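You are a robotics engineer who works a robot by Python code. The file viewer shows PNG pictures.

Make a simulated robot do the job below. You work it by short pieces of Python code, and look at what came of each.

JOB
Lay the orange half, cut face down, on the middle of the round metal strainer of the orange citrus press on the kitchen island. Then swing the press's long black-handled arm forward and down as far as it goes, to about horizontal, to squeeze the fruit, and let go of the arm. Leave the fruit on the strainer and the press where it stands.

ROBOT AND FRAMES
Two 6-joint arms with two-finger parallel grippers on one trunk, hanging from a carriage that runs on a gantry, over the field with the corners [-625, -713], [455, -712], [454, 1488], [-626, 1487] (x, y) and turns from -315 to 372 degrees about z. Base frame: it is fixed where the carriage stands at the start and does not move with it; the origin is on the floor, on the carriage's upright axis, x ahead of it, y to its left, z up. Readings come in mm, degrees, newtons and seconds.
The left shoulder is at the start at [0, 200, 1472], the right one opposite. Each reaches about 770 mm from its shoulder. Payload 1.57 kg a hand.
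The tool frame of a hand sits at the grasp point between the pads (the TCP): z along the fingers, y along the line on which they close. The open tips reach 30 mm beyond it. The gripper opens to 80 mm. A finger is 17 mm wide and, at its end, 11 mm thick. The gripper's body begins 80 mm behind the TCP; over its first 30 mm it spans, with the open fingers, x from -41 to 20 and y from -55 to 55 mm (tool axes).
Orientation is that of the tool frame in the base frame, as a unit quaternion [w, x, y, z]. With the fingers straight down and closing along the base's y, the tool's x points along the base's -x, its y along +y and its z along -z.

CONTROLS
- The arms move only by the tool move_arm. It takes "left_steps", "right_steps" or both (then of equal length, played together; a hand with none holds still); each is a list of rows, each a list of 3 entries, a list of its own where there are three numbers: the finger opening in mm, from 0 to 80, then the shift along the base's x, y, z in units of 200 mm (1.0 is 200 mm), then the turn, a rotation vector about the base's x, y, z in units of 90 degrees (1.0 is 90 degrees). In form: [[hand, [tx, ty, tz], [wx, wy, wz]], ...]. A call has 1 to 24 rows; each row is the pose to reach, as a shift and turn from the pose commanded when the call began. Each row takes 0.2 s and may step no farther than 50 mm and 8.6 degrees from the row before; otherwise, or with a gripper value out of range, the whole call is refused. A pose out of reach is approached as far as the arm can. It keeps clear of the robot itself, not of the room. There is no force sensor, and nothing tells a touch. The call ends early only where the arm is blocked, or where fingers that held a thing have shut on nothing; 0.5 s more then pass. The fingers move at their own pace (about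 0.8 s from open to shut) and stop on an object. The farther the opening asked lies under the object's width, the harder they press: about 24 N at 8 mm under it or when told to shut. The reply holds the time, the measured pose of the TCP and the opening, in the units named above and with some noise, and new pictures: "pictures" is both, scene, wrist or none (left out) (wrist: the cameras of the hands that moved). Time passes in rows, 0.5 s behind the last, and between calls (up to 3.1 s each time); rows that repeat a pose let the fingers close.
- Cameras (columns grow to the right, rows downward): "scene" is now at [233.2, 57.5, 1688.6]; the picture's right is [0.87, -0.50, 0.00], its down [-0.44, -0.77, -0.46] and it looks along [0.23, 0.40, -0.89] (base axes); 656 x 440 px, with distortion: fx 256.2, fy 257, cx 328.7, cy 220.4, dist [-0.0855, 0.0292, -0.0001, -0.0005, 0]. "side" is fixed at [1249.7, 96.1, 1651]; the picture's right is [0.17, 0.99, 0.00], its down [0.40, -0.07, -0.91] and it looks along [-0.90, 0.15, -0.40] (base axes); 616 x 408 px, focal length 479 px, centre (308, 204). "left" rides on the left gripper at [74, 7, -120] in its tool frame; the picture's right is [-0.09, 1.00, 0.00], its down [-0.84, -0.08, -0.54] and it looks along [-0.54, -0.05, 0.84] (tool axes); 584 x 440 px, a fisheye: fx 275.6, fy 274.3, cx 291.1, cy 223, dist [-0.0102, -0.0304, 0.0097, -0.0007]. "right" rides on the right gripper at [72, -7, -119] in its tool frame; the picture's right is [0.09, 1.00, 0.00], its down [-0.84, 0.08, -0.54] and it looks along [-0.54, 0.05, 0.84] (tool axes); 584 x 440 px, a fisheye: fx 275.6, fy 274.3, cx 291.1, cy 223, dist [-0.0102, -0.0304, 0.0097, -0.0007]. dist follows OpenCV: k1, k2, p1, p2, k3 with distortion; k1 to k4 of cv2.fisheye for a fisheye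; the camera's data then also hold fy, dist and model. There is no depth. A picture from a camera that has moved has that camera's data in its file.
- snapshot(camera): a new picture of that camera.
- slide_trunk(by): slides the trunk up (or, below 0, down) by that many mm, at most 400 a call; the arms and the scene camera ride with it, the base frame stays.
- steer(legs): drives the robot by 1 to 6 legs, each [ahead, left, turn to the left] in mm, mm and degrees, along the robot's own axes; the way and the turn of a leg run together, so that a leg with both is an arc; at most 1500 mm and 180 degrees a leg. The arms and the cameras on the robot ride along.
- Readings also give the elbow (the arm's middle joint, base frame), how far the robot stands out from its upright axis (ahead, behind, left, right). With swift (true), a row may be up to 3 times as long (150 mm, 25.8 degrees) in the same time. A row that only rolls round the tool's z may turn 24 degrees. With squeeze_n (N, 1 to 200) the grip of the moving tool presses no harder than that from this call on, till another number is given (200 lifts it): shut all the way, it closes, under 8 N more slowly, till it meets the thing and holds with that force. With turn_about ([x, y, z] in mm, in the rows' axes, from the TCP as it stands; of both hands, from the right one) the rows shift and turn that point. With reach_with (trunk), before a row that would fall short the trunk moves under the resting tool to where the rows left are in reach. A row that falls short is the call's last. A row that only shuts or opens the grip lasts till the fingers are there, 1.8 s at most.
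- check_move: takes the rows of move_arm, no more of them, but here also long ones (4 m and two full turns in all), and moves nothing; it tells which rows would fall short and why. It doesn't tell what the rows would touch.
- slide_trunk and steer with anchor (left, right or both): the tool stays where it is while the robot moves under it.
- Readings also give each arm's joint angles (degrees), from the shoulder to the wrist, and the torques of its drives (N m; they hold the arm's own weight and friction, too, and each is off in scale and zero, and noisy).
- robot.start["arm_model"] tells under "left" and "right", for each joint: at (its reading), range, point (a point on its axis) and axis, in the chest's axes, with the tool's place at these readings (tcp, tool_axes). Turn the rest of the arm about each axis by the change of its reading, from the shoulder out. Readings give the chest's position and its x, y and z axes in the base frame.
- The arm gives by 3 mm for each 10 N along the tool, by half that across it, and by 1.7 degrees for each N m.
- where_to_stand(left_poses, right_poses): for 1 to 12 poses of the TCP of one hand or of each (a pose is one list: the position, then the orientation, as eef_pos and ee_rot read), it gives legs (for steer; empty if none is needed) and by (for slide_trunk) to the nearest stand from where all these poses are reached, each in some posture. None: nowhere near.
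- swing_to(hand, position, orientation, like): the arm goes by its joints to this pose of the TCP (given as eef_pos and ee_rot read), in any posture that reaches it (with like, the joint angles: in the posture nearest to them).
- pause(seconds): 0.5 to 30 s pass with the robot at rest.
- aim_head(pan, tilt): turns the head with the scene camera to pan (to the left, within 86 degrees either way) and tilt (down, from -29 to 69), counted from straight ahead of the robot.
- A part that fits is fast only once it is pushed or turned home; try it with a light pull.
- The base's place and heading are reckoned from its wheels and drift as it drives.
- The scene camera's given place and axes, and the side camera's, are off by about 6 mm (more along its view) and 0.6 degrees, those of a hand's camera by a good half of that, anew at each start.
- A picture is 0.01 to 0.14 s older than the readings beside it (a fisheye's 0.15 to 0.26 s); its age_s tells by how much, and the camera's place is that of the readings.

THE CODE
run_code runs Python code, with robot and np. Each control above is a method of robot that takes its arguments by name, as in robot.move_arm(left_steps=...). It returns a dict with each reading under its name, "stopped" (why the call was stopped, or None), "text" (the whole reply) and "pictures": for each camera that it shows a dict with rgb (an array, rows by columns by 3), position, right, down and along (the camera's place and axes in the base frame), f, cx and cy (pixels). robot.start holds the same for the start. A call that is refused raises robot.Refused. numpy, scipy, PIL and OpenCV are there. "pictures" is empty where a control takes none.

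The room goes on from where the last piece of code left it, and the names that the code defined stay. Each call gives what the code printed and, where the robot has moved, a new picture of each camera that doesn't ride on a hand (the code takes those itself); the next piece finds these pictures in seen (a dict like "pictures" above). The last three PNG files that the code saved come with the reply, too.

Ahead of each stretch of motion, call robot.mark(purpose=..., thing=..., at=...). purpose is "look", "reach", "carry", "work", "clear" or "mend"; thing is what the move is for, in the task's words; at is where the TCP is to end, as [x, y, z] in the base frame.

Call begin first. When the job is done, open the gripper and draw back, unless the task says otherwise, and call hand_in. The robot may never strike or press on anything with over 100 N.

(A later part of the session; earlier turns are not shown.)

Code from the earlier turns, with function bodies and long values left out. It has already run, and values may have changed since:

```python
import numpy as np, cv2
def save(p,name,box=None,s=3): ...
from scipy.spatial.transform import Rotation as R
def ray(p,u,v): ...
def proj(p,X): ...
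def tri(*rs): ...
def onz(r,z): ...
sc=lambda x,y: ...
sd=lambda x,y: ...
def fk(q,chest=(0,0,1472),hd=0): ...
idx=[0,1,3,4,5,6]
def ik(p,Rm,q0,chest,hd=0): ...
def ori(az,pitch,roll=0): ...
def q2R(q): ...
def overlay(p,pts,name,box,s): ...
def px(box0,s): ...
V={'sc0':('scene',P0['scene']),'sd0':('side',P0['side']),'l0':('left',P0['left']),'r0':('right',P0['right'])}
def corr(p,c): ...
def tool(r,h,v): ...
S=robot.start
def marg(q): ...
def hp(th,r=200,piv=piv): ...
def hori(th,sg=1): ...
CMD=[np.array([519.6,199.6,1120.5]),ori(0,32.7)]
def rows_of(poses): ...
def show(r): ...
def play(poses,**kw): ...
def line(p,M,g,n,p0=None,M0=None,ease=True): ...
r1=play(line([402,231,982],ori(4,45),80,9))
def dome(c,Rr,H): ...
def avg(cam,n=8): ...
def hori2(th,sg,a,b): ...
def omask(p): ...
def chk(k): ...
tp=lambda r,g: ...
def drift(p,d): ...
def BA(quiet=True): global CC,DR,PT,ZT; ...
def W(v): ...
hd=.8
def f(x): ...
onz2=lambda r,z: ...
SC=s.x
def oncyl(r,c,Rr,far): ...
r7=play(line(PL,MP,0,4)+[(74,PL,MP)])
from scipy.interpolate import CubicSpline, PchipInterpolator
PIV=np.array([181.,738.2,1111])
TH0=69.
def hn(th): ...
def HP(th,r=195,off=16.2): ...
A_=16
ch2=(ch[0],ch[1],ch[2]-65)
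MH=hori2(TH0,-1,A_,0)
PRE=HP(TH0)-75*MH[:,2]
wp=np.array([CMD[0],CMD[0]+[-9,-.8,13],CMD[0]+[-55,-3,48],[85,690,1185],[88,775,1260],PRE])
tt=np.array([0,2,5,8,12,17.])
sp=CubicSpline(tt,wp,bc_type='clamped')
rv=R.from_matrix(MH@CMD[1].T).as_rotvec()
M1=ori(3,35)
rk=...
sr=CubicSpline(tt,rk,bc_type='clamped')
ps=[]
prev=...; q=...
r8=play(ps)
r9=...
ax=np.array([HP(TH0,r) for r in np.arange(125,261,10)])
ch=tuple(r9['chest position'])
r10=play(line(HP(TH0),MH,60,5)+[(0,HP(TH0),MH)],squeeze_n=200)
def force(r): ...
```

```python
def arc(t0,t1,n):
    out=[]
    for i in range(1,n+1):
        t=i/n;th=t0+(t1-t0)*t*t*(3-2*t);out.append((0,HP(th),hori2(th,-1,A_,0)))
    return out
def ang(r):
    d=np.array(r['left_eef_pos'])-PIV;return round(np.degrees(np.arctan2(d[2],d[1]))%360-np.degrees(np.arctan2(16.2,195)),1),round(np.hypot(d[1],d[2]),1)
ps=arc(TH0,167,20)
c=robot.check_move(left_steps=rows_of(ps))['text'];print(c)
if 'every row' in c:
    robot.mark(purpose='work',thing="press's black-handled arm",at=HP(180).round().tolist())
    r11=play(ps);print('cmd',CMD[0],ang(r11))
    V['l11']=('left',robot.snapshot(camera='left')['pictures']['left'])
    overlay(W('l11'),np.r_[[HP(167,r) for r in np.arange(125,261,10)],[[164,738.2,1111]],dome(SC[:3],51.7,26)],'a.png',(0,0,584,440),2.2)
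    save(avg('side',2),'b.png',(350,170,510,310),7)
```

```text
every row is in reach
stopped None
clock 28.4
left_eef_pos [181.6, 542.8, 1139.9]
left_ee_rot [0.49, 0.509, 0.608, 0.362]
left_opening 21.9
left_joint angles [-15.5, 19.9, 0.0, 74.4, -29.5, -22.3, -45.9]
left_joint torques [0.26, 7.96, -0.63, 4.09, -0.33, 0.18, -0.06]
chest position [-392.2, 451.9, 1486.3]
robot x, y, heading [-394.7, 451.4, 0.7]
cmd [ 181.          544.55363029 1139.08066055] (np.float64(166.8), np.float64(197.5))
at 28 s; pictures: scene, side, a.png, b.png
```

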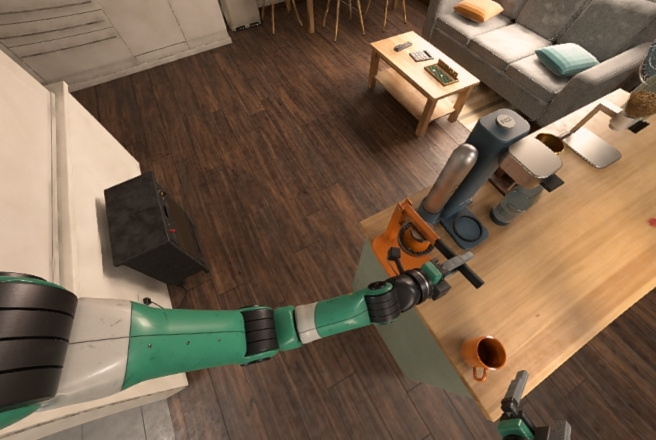

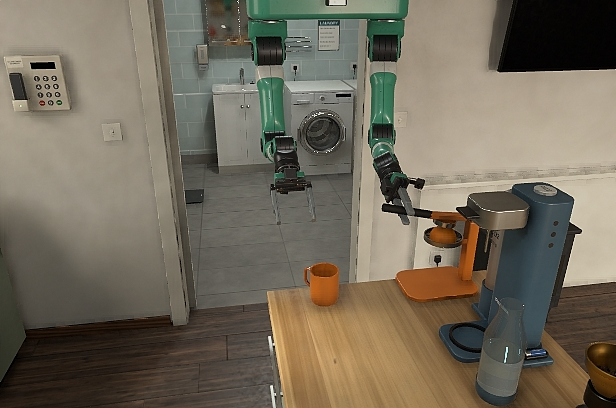

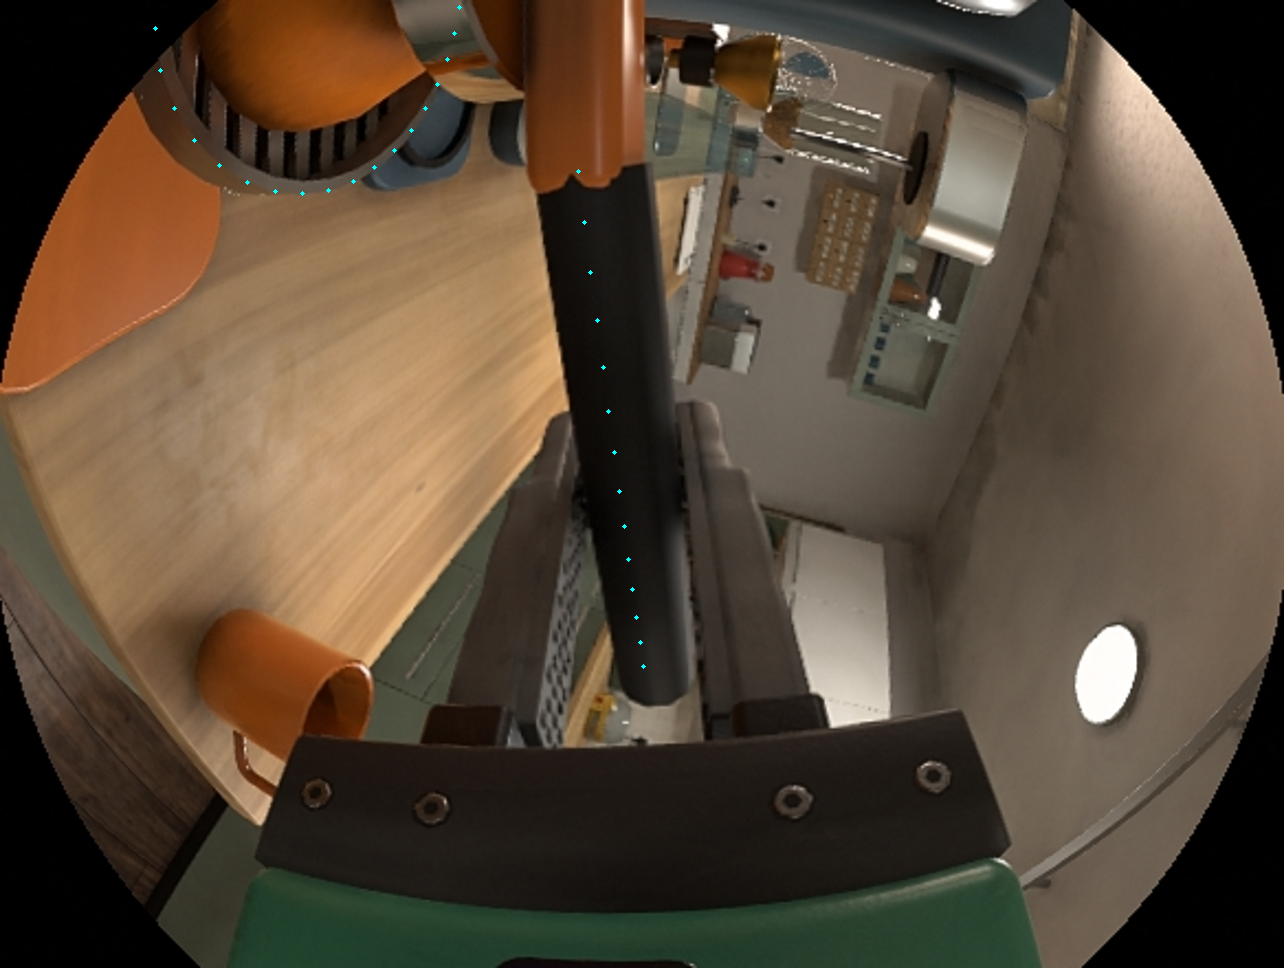

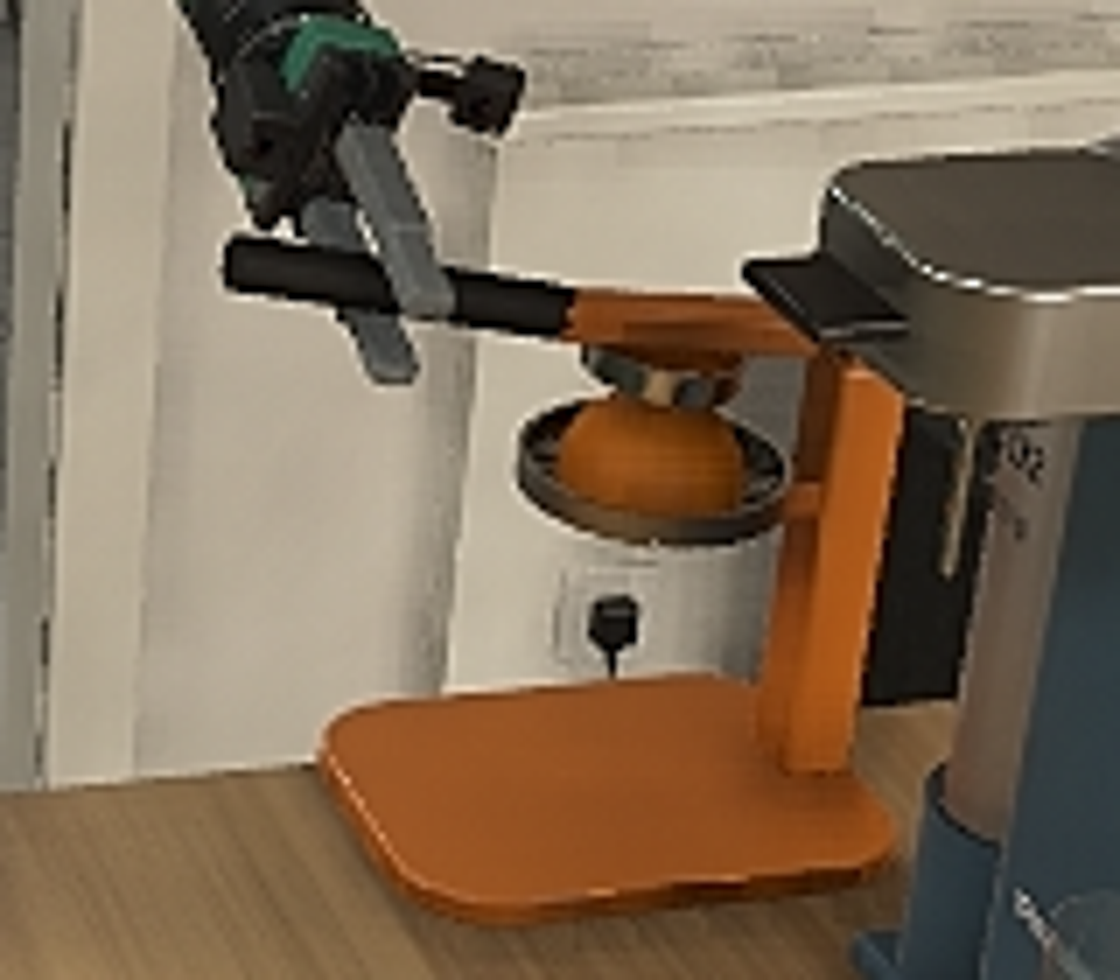

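```python
free=[S,r1,r7,r8,r9,r10]
def feat(r):
    p,M,pts,axs=fk(r['left_joint angles'],(0,0,0),0);P=[pts[3],pts[5],p]
    return [[np.cross(axs[j],(x-pts[j])/1000)[2] for x in P] for j in(1,3)]
Fm=np.array([feat(r) for r in free]);T=np.array([r['left_joint torques'] for r in free])
w2=np.linalg.lstsq(Fm[:,0],T[:,1],rcond=None)[0];w4=np.linalg.lstsq(Fm[:,1,1:],T[:,3],rcond=None)[0]
def Fz(r):
    f=np.array(feat(r));t=r['left_joint torques'];return round((f[0]@w2-t[1])/f[0,2],1),round((f[1,1:]@w4-t[3])/f[1,2],1)
print([Fz(r) for r in free],Fz(r11))
robot.mark(purpose='work',thing="press's black-handled arm",at=HP(180).round().tolist())
r12=play(arc(167,176.5,5));print('cmd',CMD[0],ang(r12),'F',Fz(r12))
def look(k,th):
    V['l'+k]=('left',robot.snapshot(camera='left')['pictures']['left']);V['sd'+k]=('side',avg('side',2))
    overlay(W('l'+k),np.r_[[HP(th,r) for r in np.arange(125,261,10)],dome(SC[:3],51.7,26)],'a.png',(0,0,584,440),2.2)
    overlay(W('sd'+k),[HP(180,r) for r in np.arange(125,261,10)],'b.png',(350,170,510,310),7)
look('12',176.5)
```

```text
[(np.float64(-0.4), np.float64(0.2)), (np.float64(0.4), np.float64(0.4)), (np.float64(1.8), np.float64(1.2)), (np.float64(-0.2), np.float64(0.2)), (np.float64(-0.5), np.float64(0.0)), (np.float64(-1.1), np.float64(-1.9))] (np.float64(3.4), np.float64(3.8))
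stopped None
clock 29.8
left_eef_pos [181.7, 541.3, 1114.0]
left_ee_rot [0.452, 0.543, 0.579, 0.407]
left_opening 22.1
left_joint angles [-17.3, 21.3, 0.0, 66.0, -49.9, -19.5, -32.9]
left_joint torques [-1.83, 1.78, -0.65, -2.4, 0.15, -1.05, -0.54]
chest position [-392.2, 452.4, 1486.6]
robot x, y, heading [-394.8, 451.4, 0.7]
cmd [ 181.          542.57472797 1106.73468147] (np.float64(174.4), np.float64(196.9)) F (np.float64(14.1), np.float64(18.3))
at 30 s; pictures: scene, side, a.png, b.png
```

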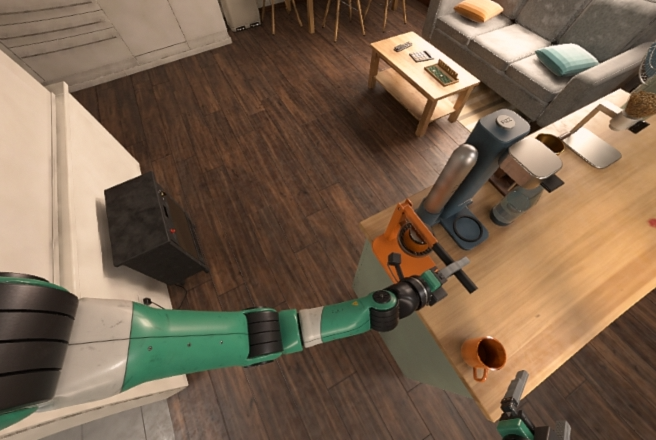

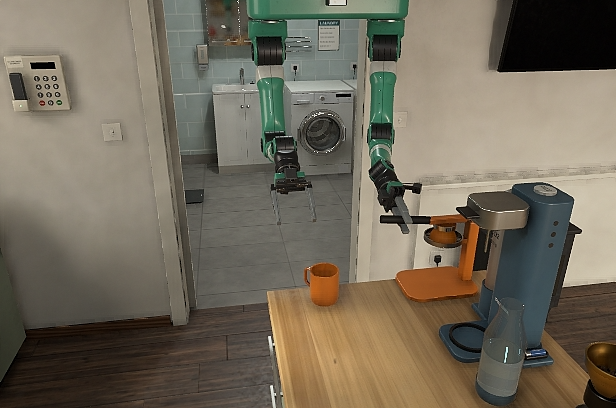

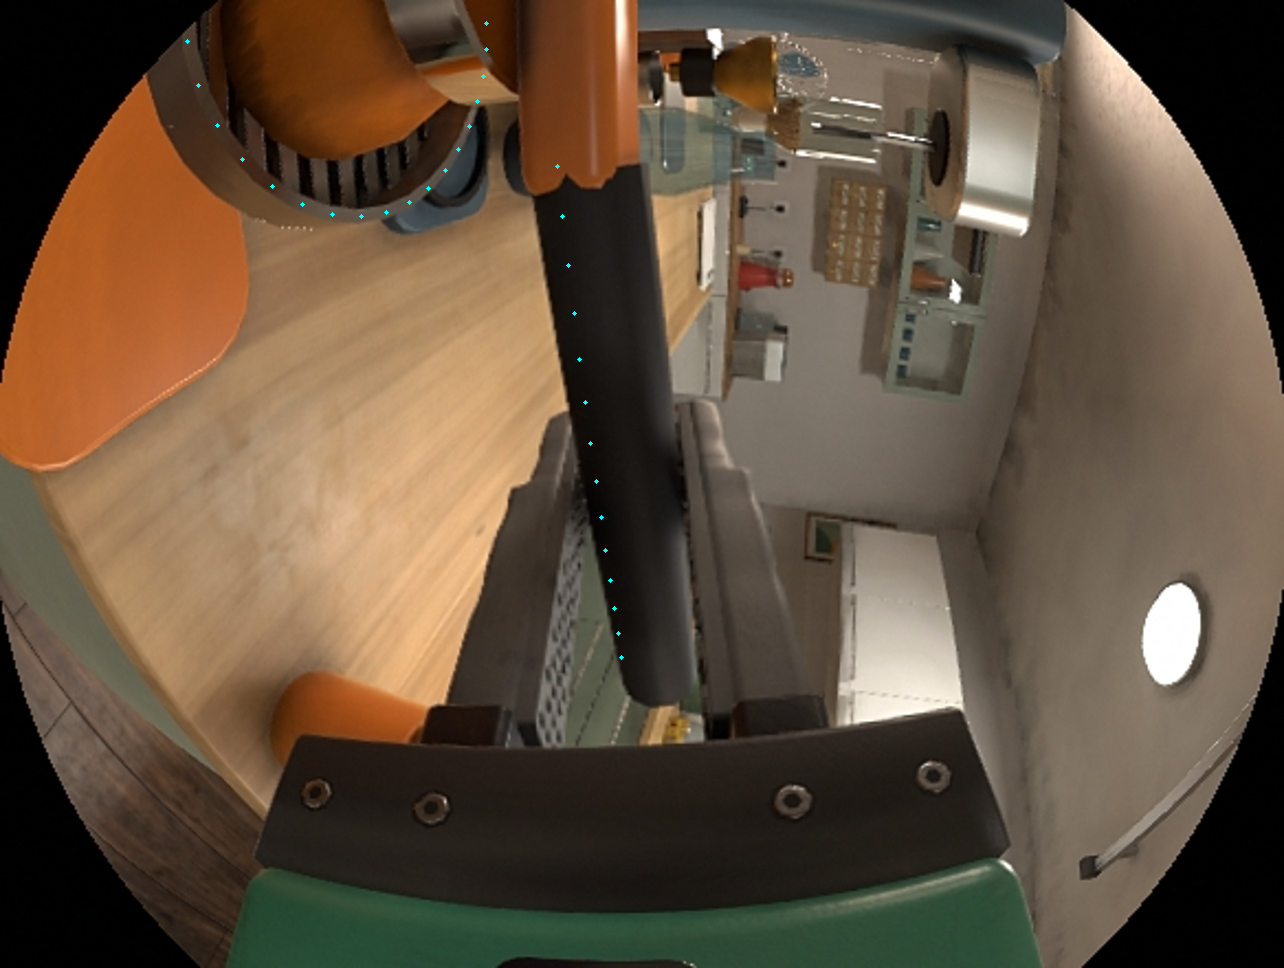

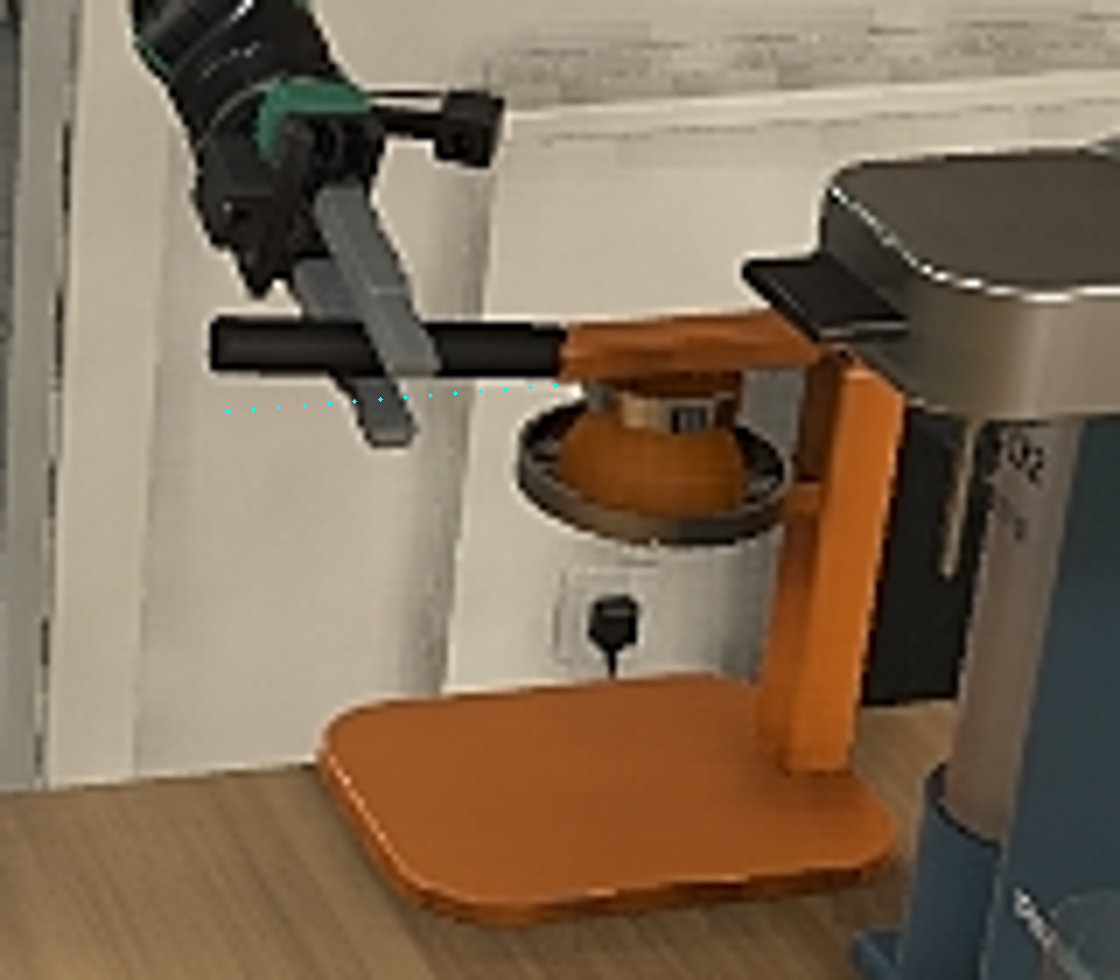

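```python
robot.mark(purpose='work',thing="press's black-handled arm",at=HP(179).round().tolist())
r13=play(line(HP(179),hori2(177,-1,A_,0),0,3));print('cmd',CMD[0],ang(r13),'F',Fz(r13))
look('13',174.4)
```

```text
stopped stopped in row 3 (left hand): the arm was blocked; the commanded pose is now the measured one
clock 31.1
left_eef_pos [181.3, 541.4, 1115.8]
left_ee_rot [0.458, 0.542, 0.572, 0.411]
left_opening 22.3
left_joint angles [-17.1, 21.2, 0.0, 65.7, -52.5, -18.4, -30.6]
left_joint torques [-3.37, 6.05, -0.65, 1.75, -0.01, 0.5, -0.39]
chest position [-391.4, 452.0, 1486.9]
robot x, y, heading [-394.6, 451.4, 0.7]
cmd [ 181.          542.94697046 1098.20568659] (np.float64(173.9), np.float64(196.9)) F (np.float64(6.8), np.float64(9.0))
at 31 s; pictures: scene, side, a.png, b.png
```

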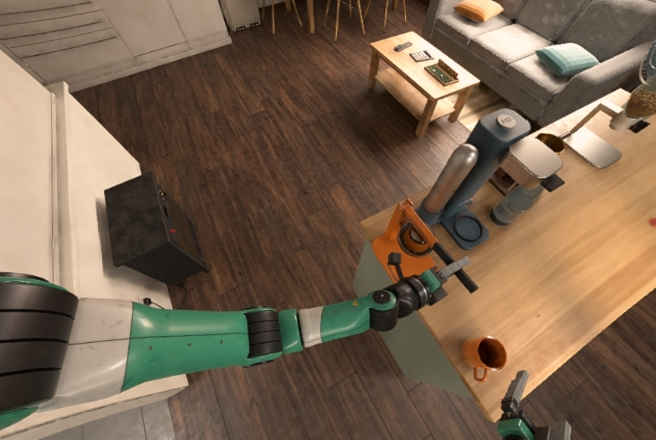

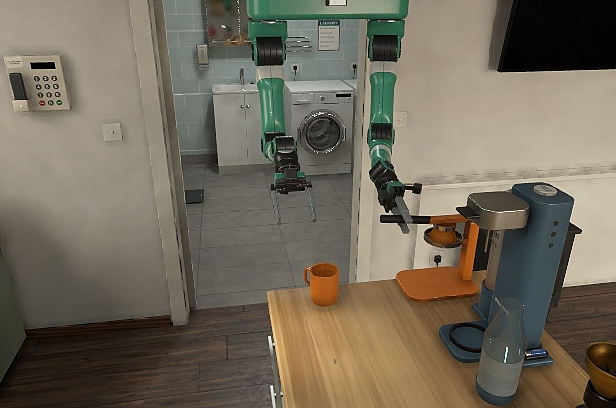

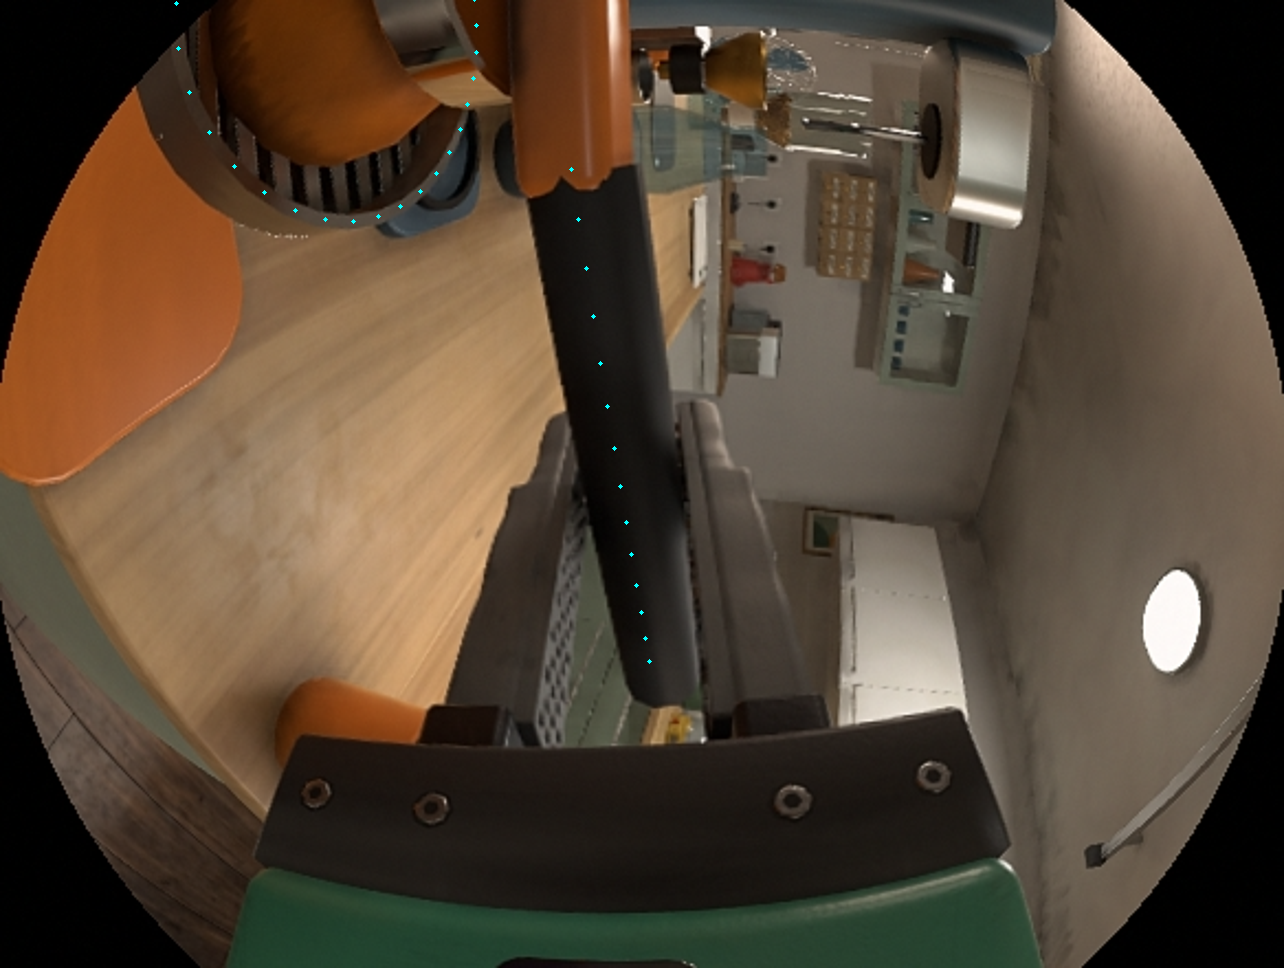

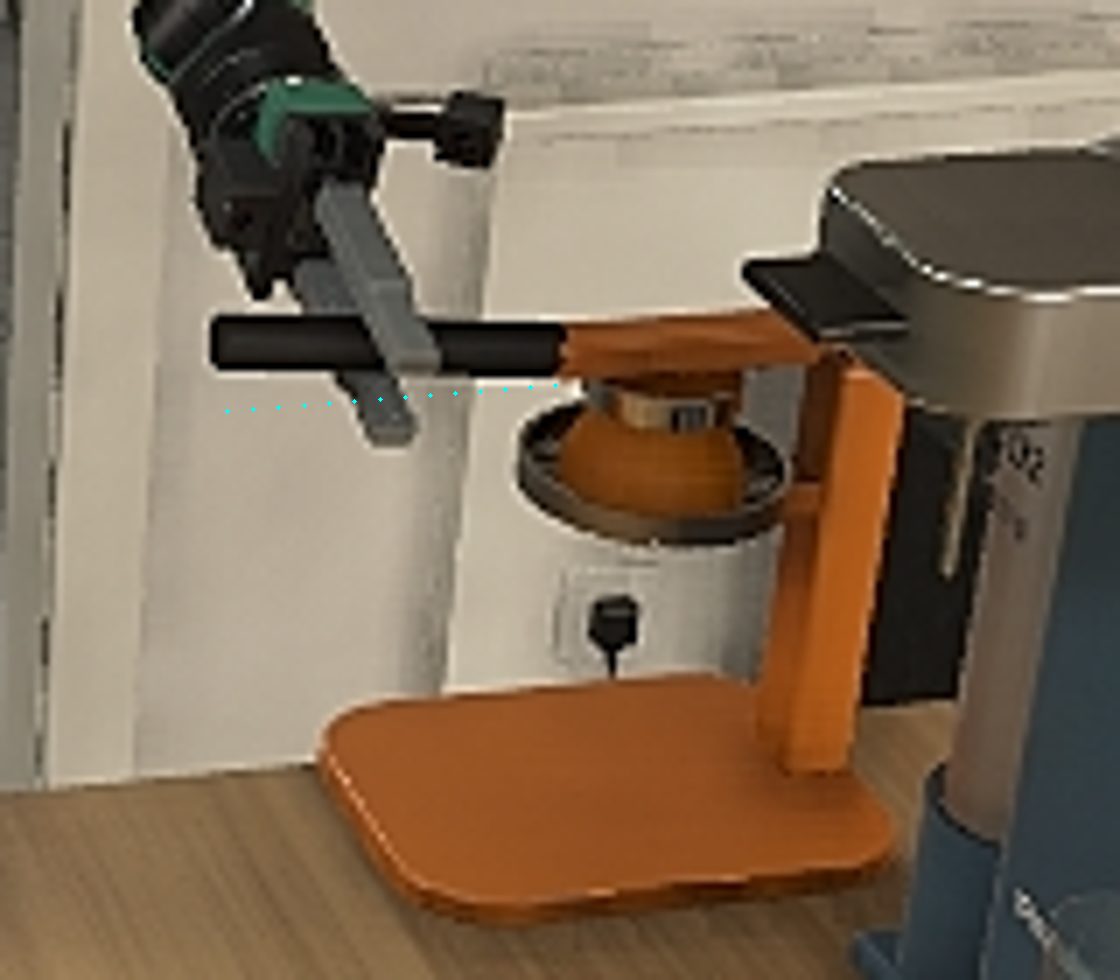

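```python
def disc(th,r,off,Rr):
    h,n=hn(th);c=HP(th,r,off)+[1,0,0];t=np.linspace(0,2*np.pi,48,endpoint=False)
    return c+Rr*(np.outer(np.cos(t),h)+np.outer(np.sin(t),[1,0,0]))
V['l13']=('left',avg('left',4))
print('disc centre',HP(174,75.5,31.8),'stem',tri(ray(W('l7'),*px((170,80),4.5)(535,691)),ray(W('sc9'),*px((370,90),7)(353,1004))))
t=np.linspace(0,np.pi,19)
overlay(W('l13'),np.r_[disc(174,75.5,31.8,27),dome((181,657,1050.5),35,35)],'a.png',(50,0,300,130),5.5)
overlay(W('sd13'),np.r_[disc(174,75.5,31.8,27),dome((181,657,1050.5),35,35)],'b.png',(410,200,490,255),15)
overlay(W('sc9'),disc(69,75.5,31.8,27),'c.png',(390,160,440,220),16)
```

```text
disc centre [ 181.          659.78959177 1087.2661027 ] stem (array([ 180.9,  657.8, 1085.2]), [0.8, 0.8])
at 31 s; pictures: a.png, b.png, c.png
```

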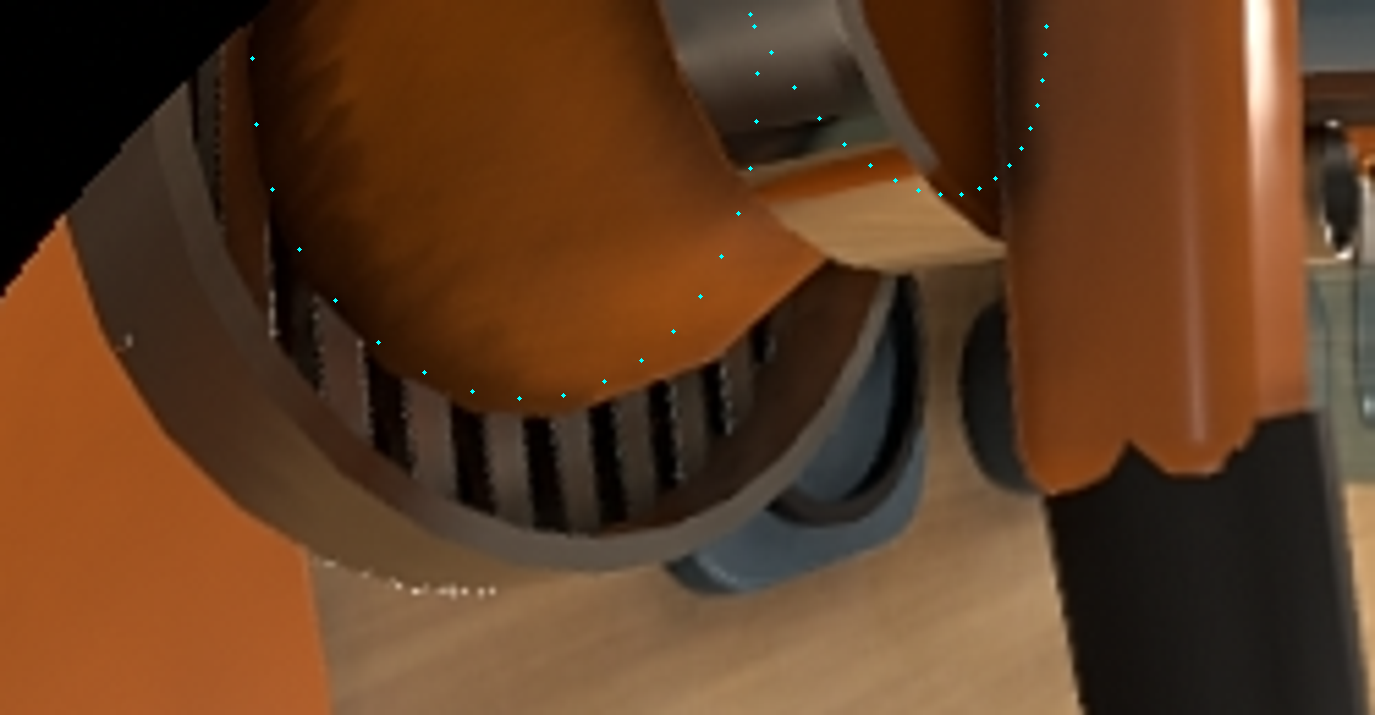

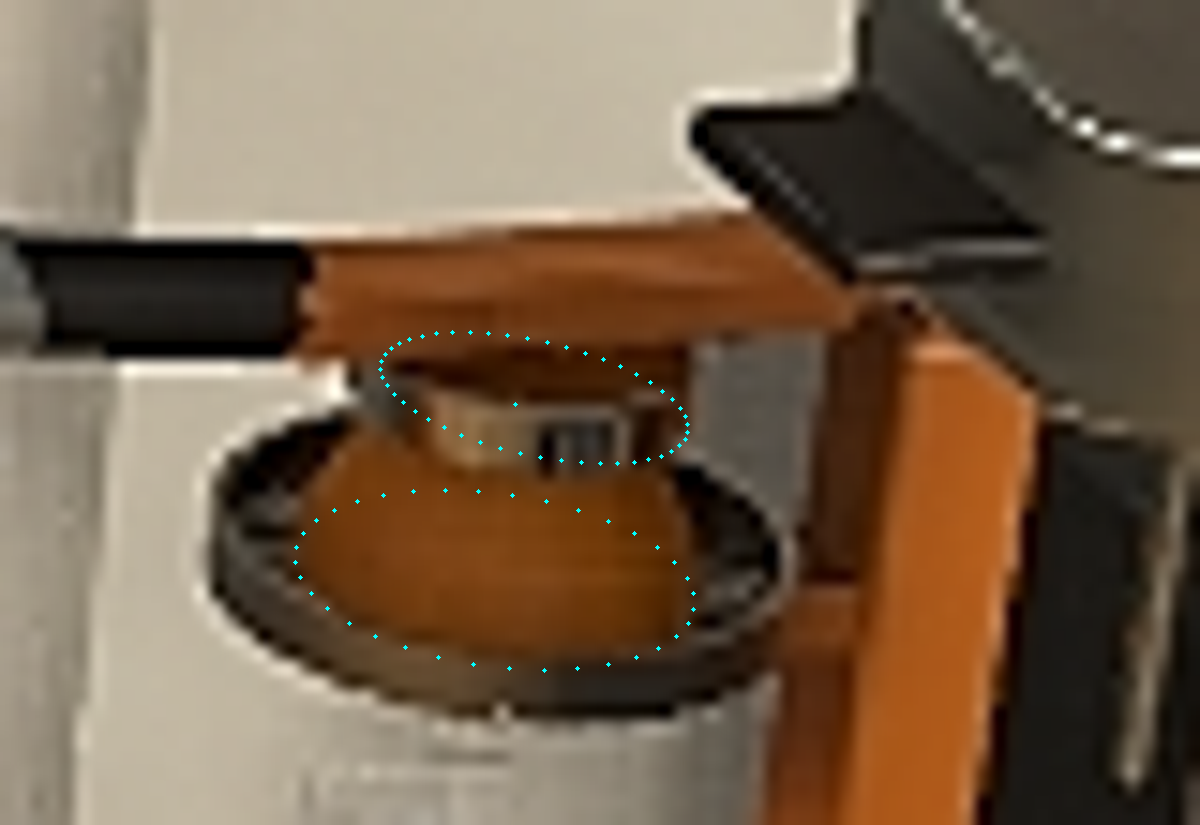

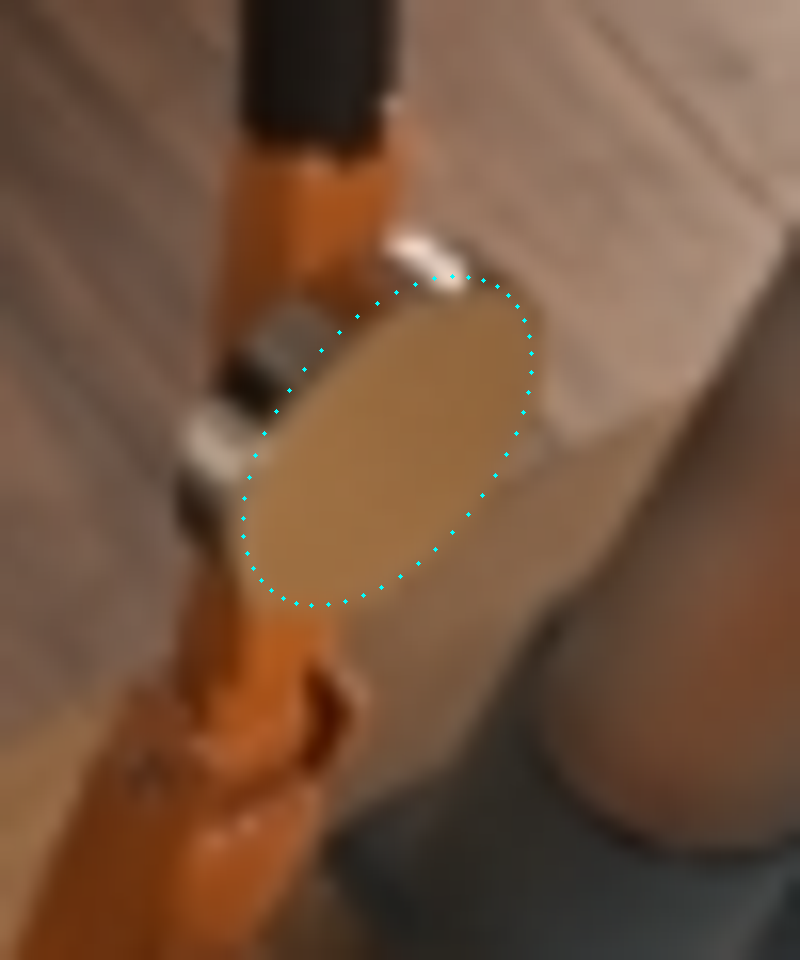

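```python
CMD[0]=np.array(r13['left_eef_pos']);CMD[1]=q2R(r13['left_ee_rot'])
END=CMD[0]-140*CMD[1][:,2]
ps=[(60,CMD[0].copy(),CMD[1])]+line(END,CMD[1],60,7)
q=r13['left_joint angles']
for g,p,M in ps: q,e=ik(p,M,q,ch,hd);print(q,e)
c=robot.check_move(left_steps=rows_of(ps))['text'];print(c)
if 'every row' in c:
    robot.mark(purpose='clear',thing="press's black-handled arm",at=END.round().tolist())
    r14=play(ps)
    look('14',174)
    V['sc14']=('scene',avg('scene',2));save(V['sc14'][1],'c.png',(340,170,530,400),5)
```

```text
[-17.   21.1   0.   65.9 -51.7 -18.2 -31.5] 0.0
[-17.3  19.4   0.   69.2 -48.9 -19.4 -34.4] 0.0
[-18.1  15.1   0.   76.8 -44.  -22.3 -39.7] 0.0
[-19.4   9.8   0.   85.9 -40.5 -26.  -43.6] 0.0
[-21.1   4.5   0.   94.6 -39.  -29.6 -45.5] 0.0
[-22.9  -0.2   0.  101.7 -39.1 -32.6 -45.8] 0.0
[-24.4  -3.5   0.  106.5 -39.7 -34.8 -45.5] 0.0
[-25.1  -4.8   0.  108.3 -40.1 -35.6 -45.2] 0.0
every row is in reach
stopped None
clock 33.7
left_eef_pos [46.4, 544.4, 1149.2]
left_ee_rot [0.453, 0.545, 0.571, 0.414]
left_opening 60.5
left_joint angles [-25.3, -4.4, 0.0, 107.7, -40.7, -35.9, -45.1]
left_joint torques [-0.09, 5.42, -0.66, 5.8, -0.48, 0.68, 0.05]
chest position [-392.3, 449.6, 1487.2]
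robot x, y, heading [-394.8, 451.3, 0.7]
at 34 s; pictures: scene, side, a.png, b.png, c.png
```

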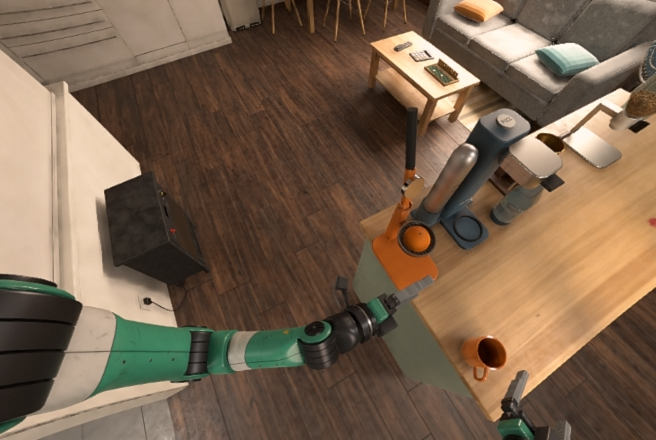

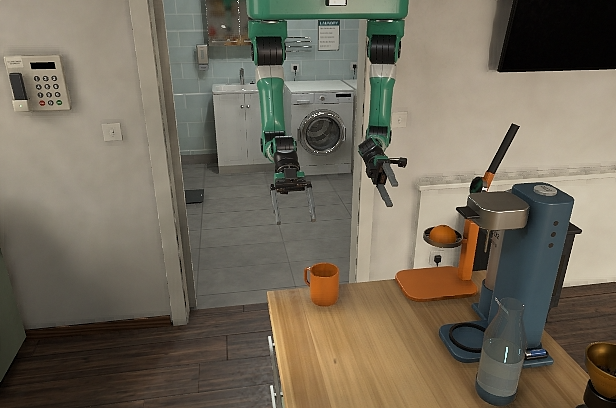

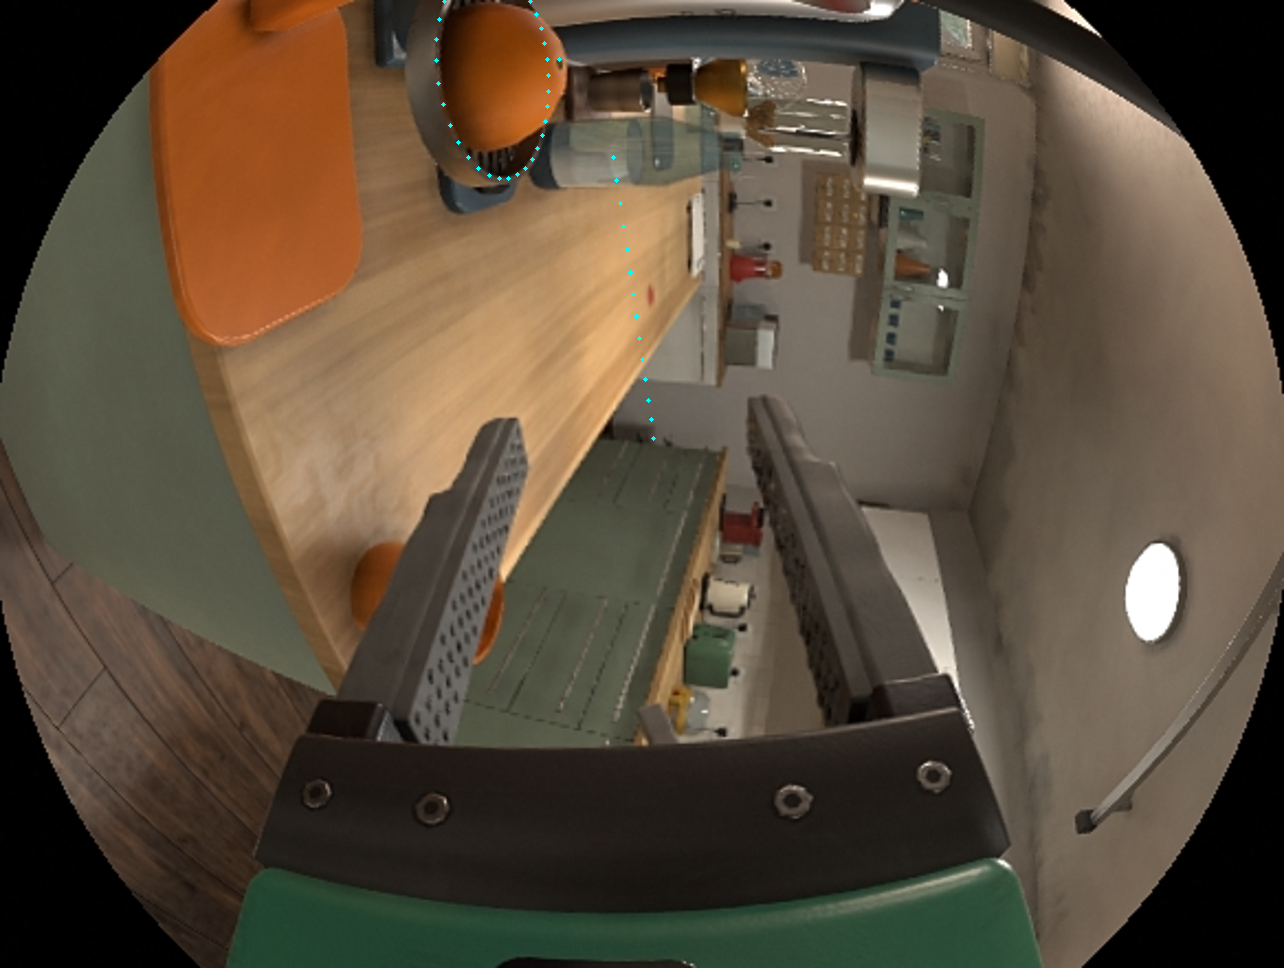

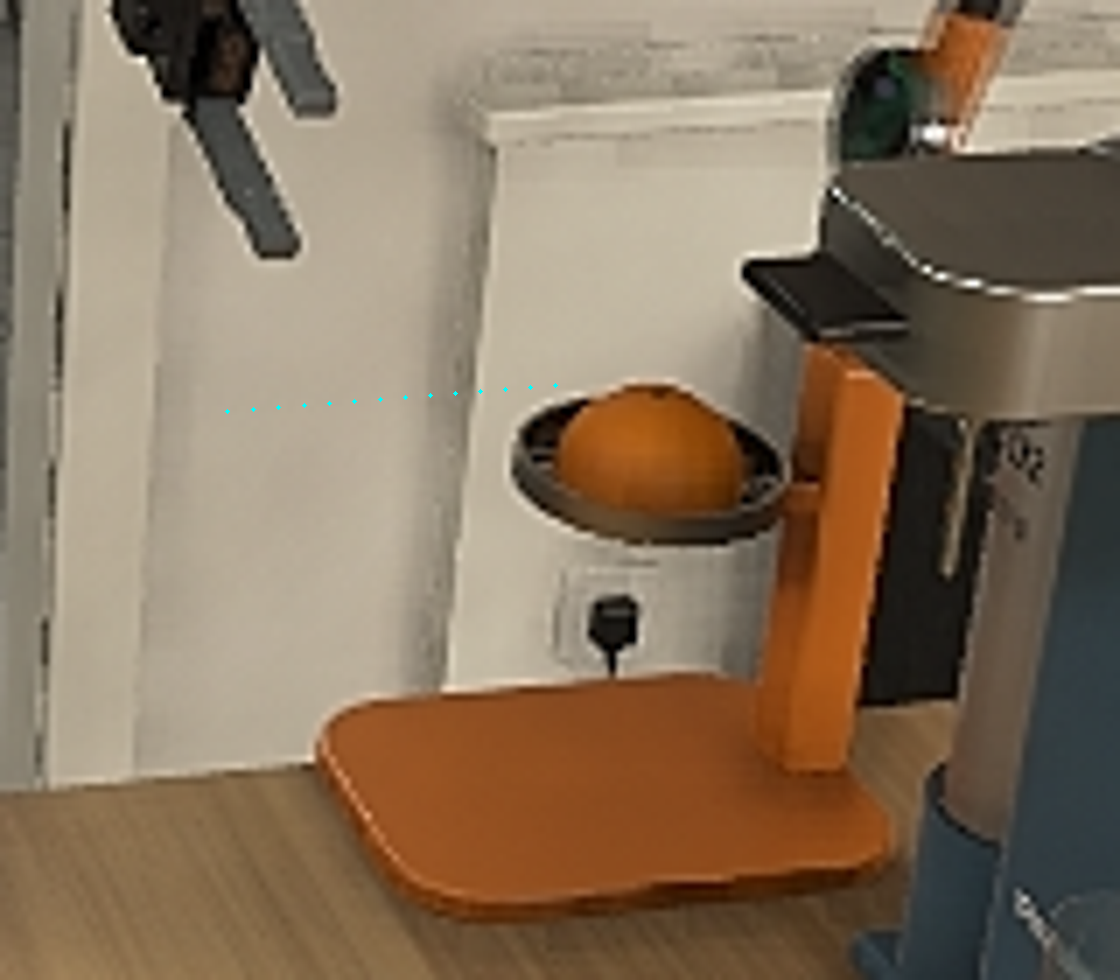

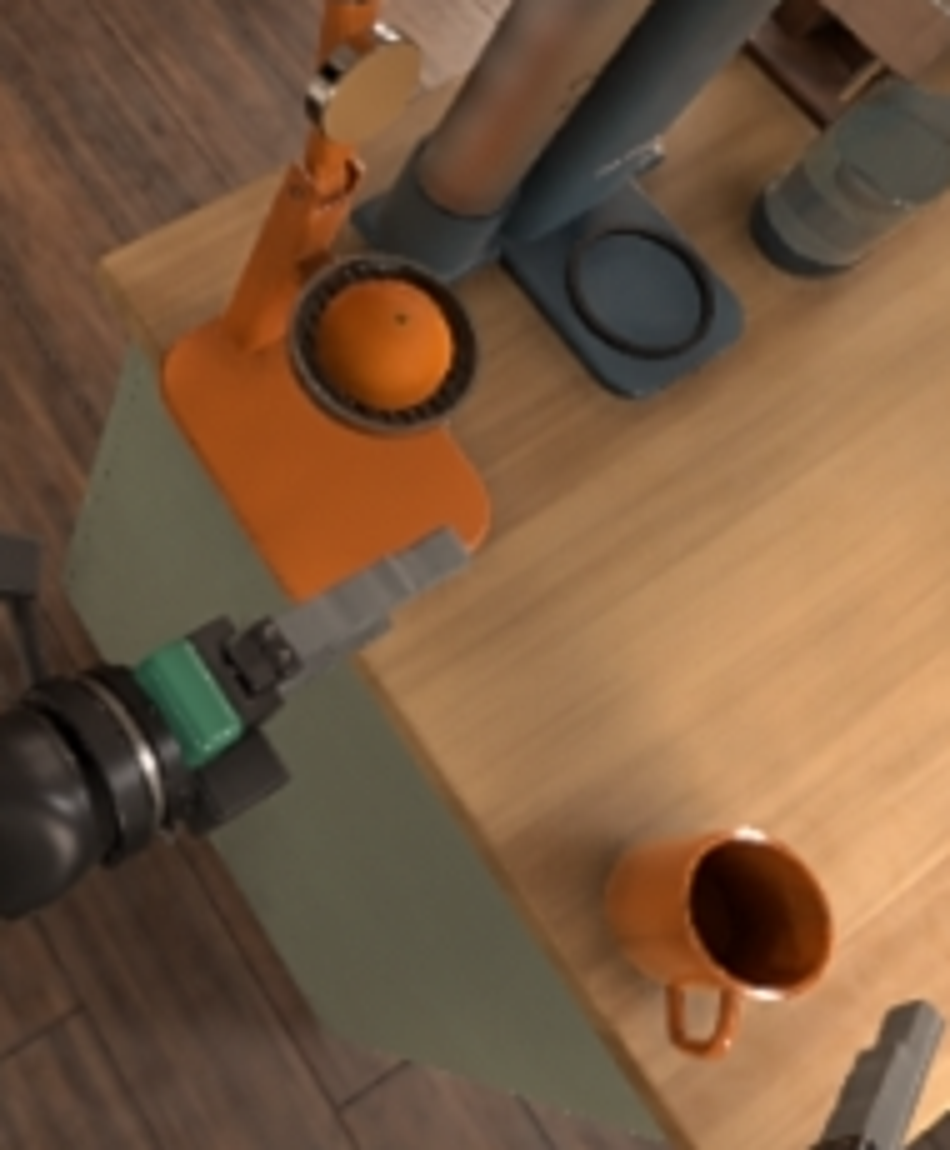

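```python
e=avg('side',3)
a0=cv2.cvtColor(np.asarray(V['sd1'][1]['rgb']).astype(np.uint8),cv2.COLOR_RGB2GRAY);a1=cv2.cvtColor(e['rgb'].astype(np.uint8),cv2.COLOR_RGB2GRAY)
for n,(x0,y0,x1,y1) in dict(base=(393,268,480,304),mug=(320,260,344,310),bottle=(474,295,530,406),soda=(500,180,576,300),handle=(485,120,525,175)).items():
    m=cv2.matchTemplate(a1[y0-2:y1+2,x0-2:x1+2],a0[y0:y1,x0:x1],cv2.TM_CCOEFF_NORMED);print(n,np.array(cv2.minMaxLoc(m)[3])-2,m.max().round(3))
print('fruit top',tri(ray(W('sc14'),*px((340,170),5)(401,319)),ray(W('l14'),*px((0,0),2.2)(559,63))),'strainer',SC.round(1))
save(e,'a.png',(280,100,616,408),3.5)
```

```text
base [0 0] 0.953
mug [0 0] 0.783
bottle [0 0] 0.996
soda [0 0] 0.998
handle [0 0] 0.994
fruit top (array([ 178.3,  656.4, 1088.1]), [1.1, 1.1]) strainer [ 182.1  657.8 1060.3   51.7]
at 34 s; pictures: a.png
```

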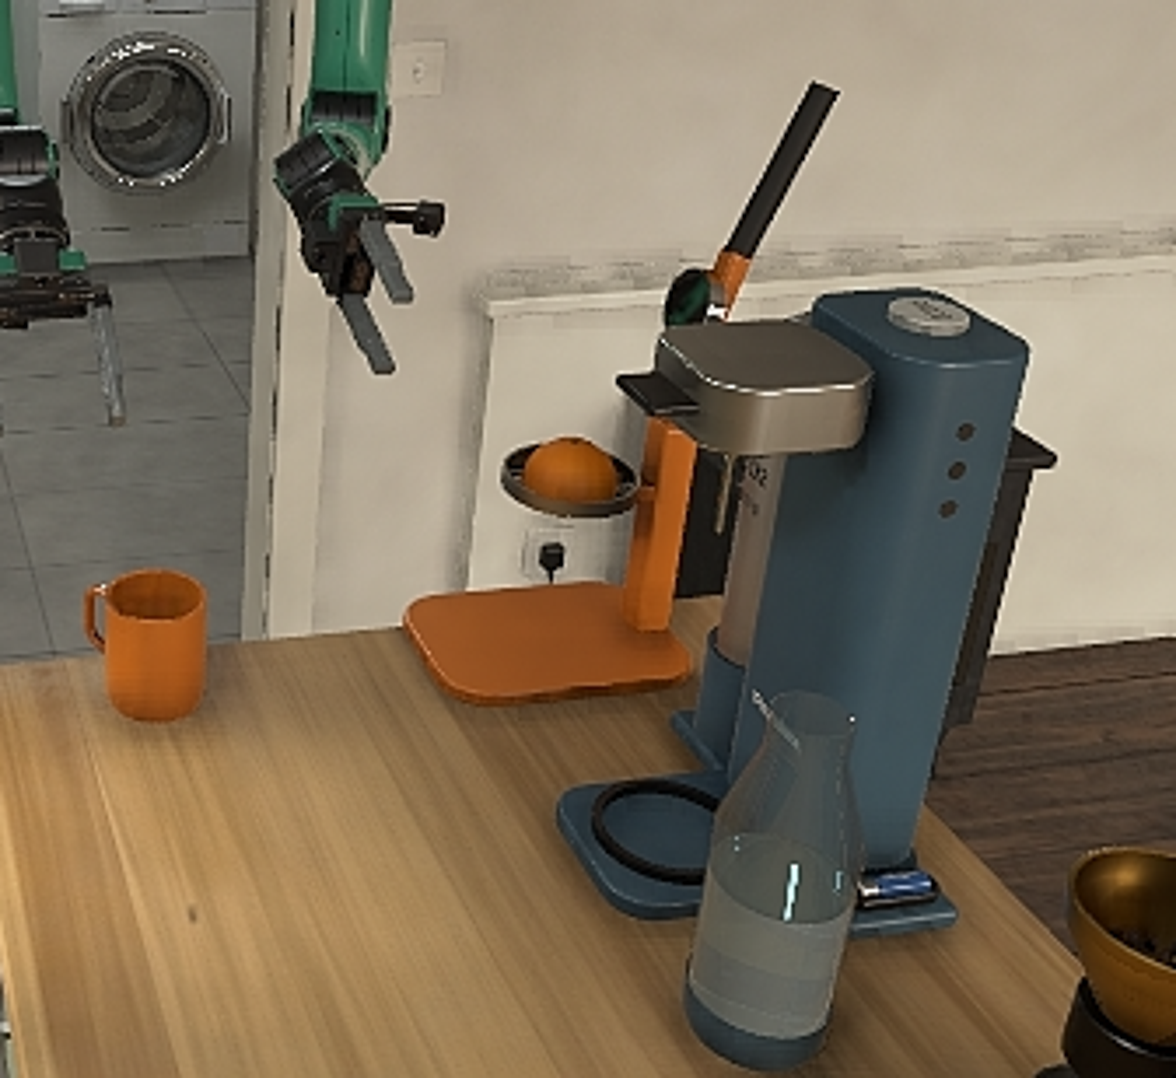

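Request:
hand_in()

```text
Handed in.
```

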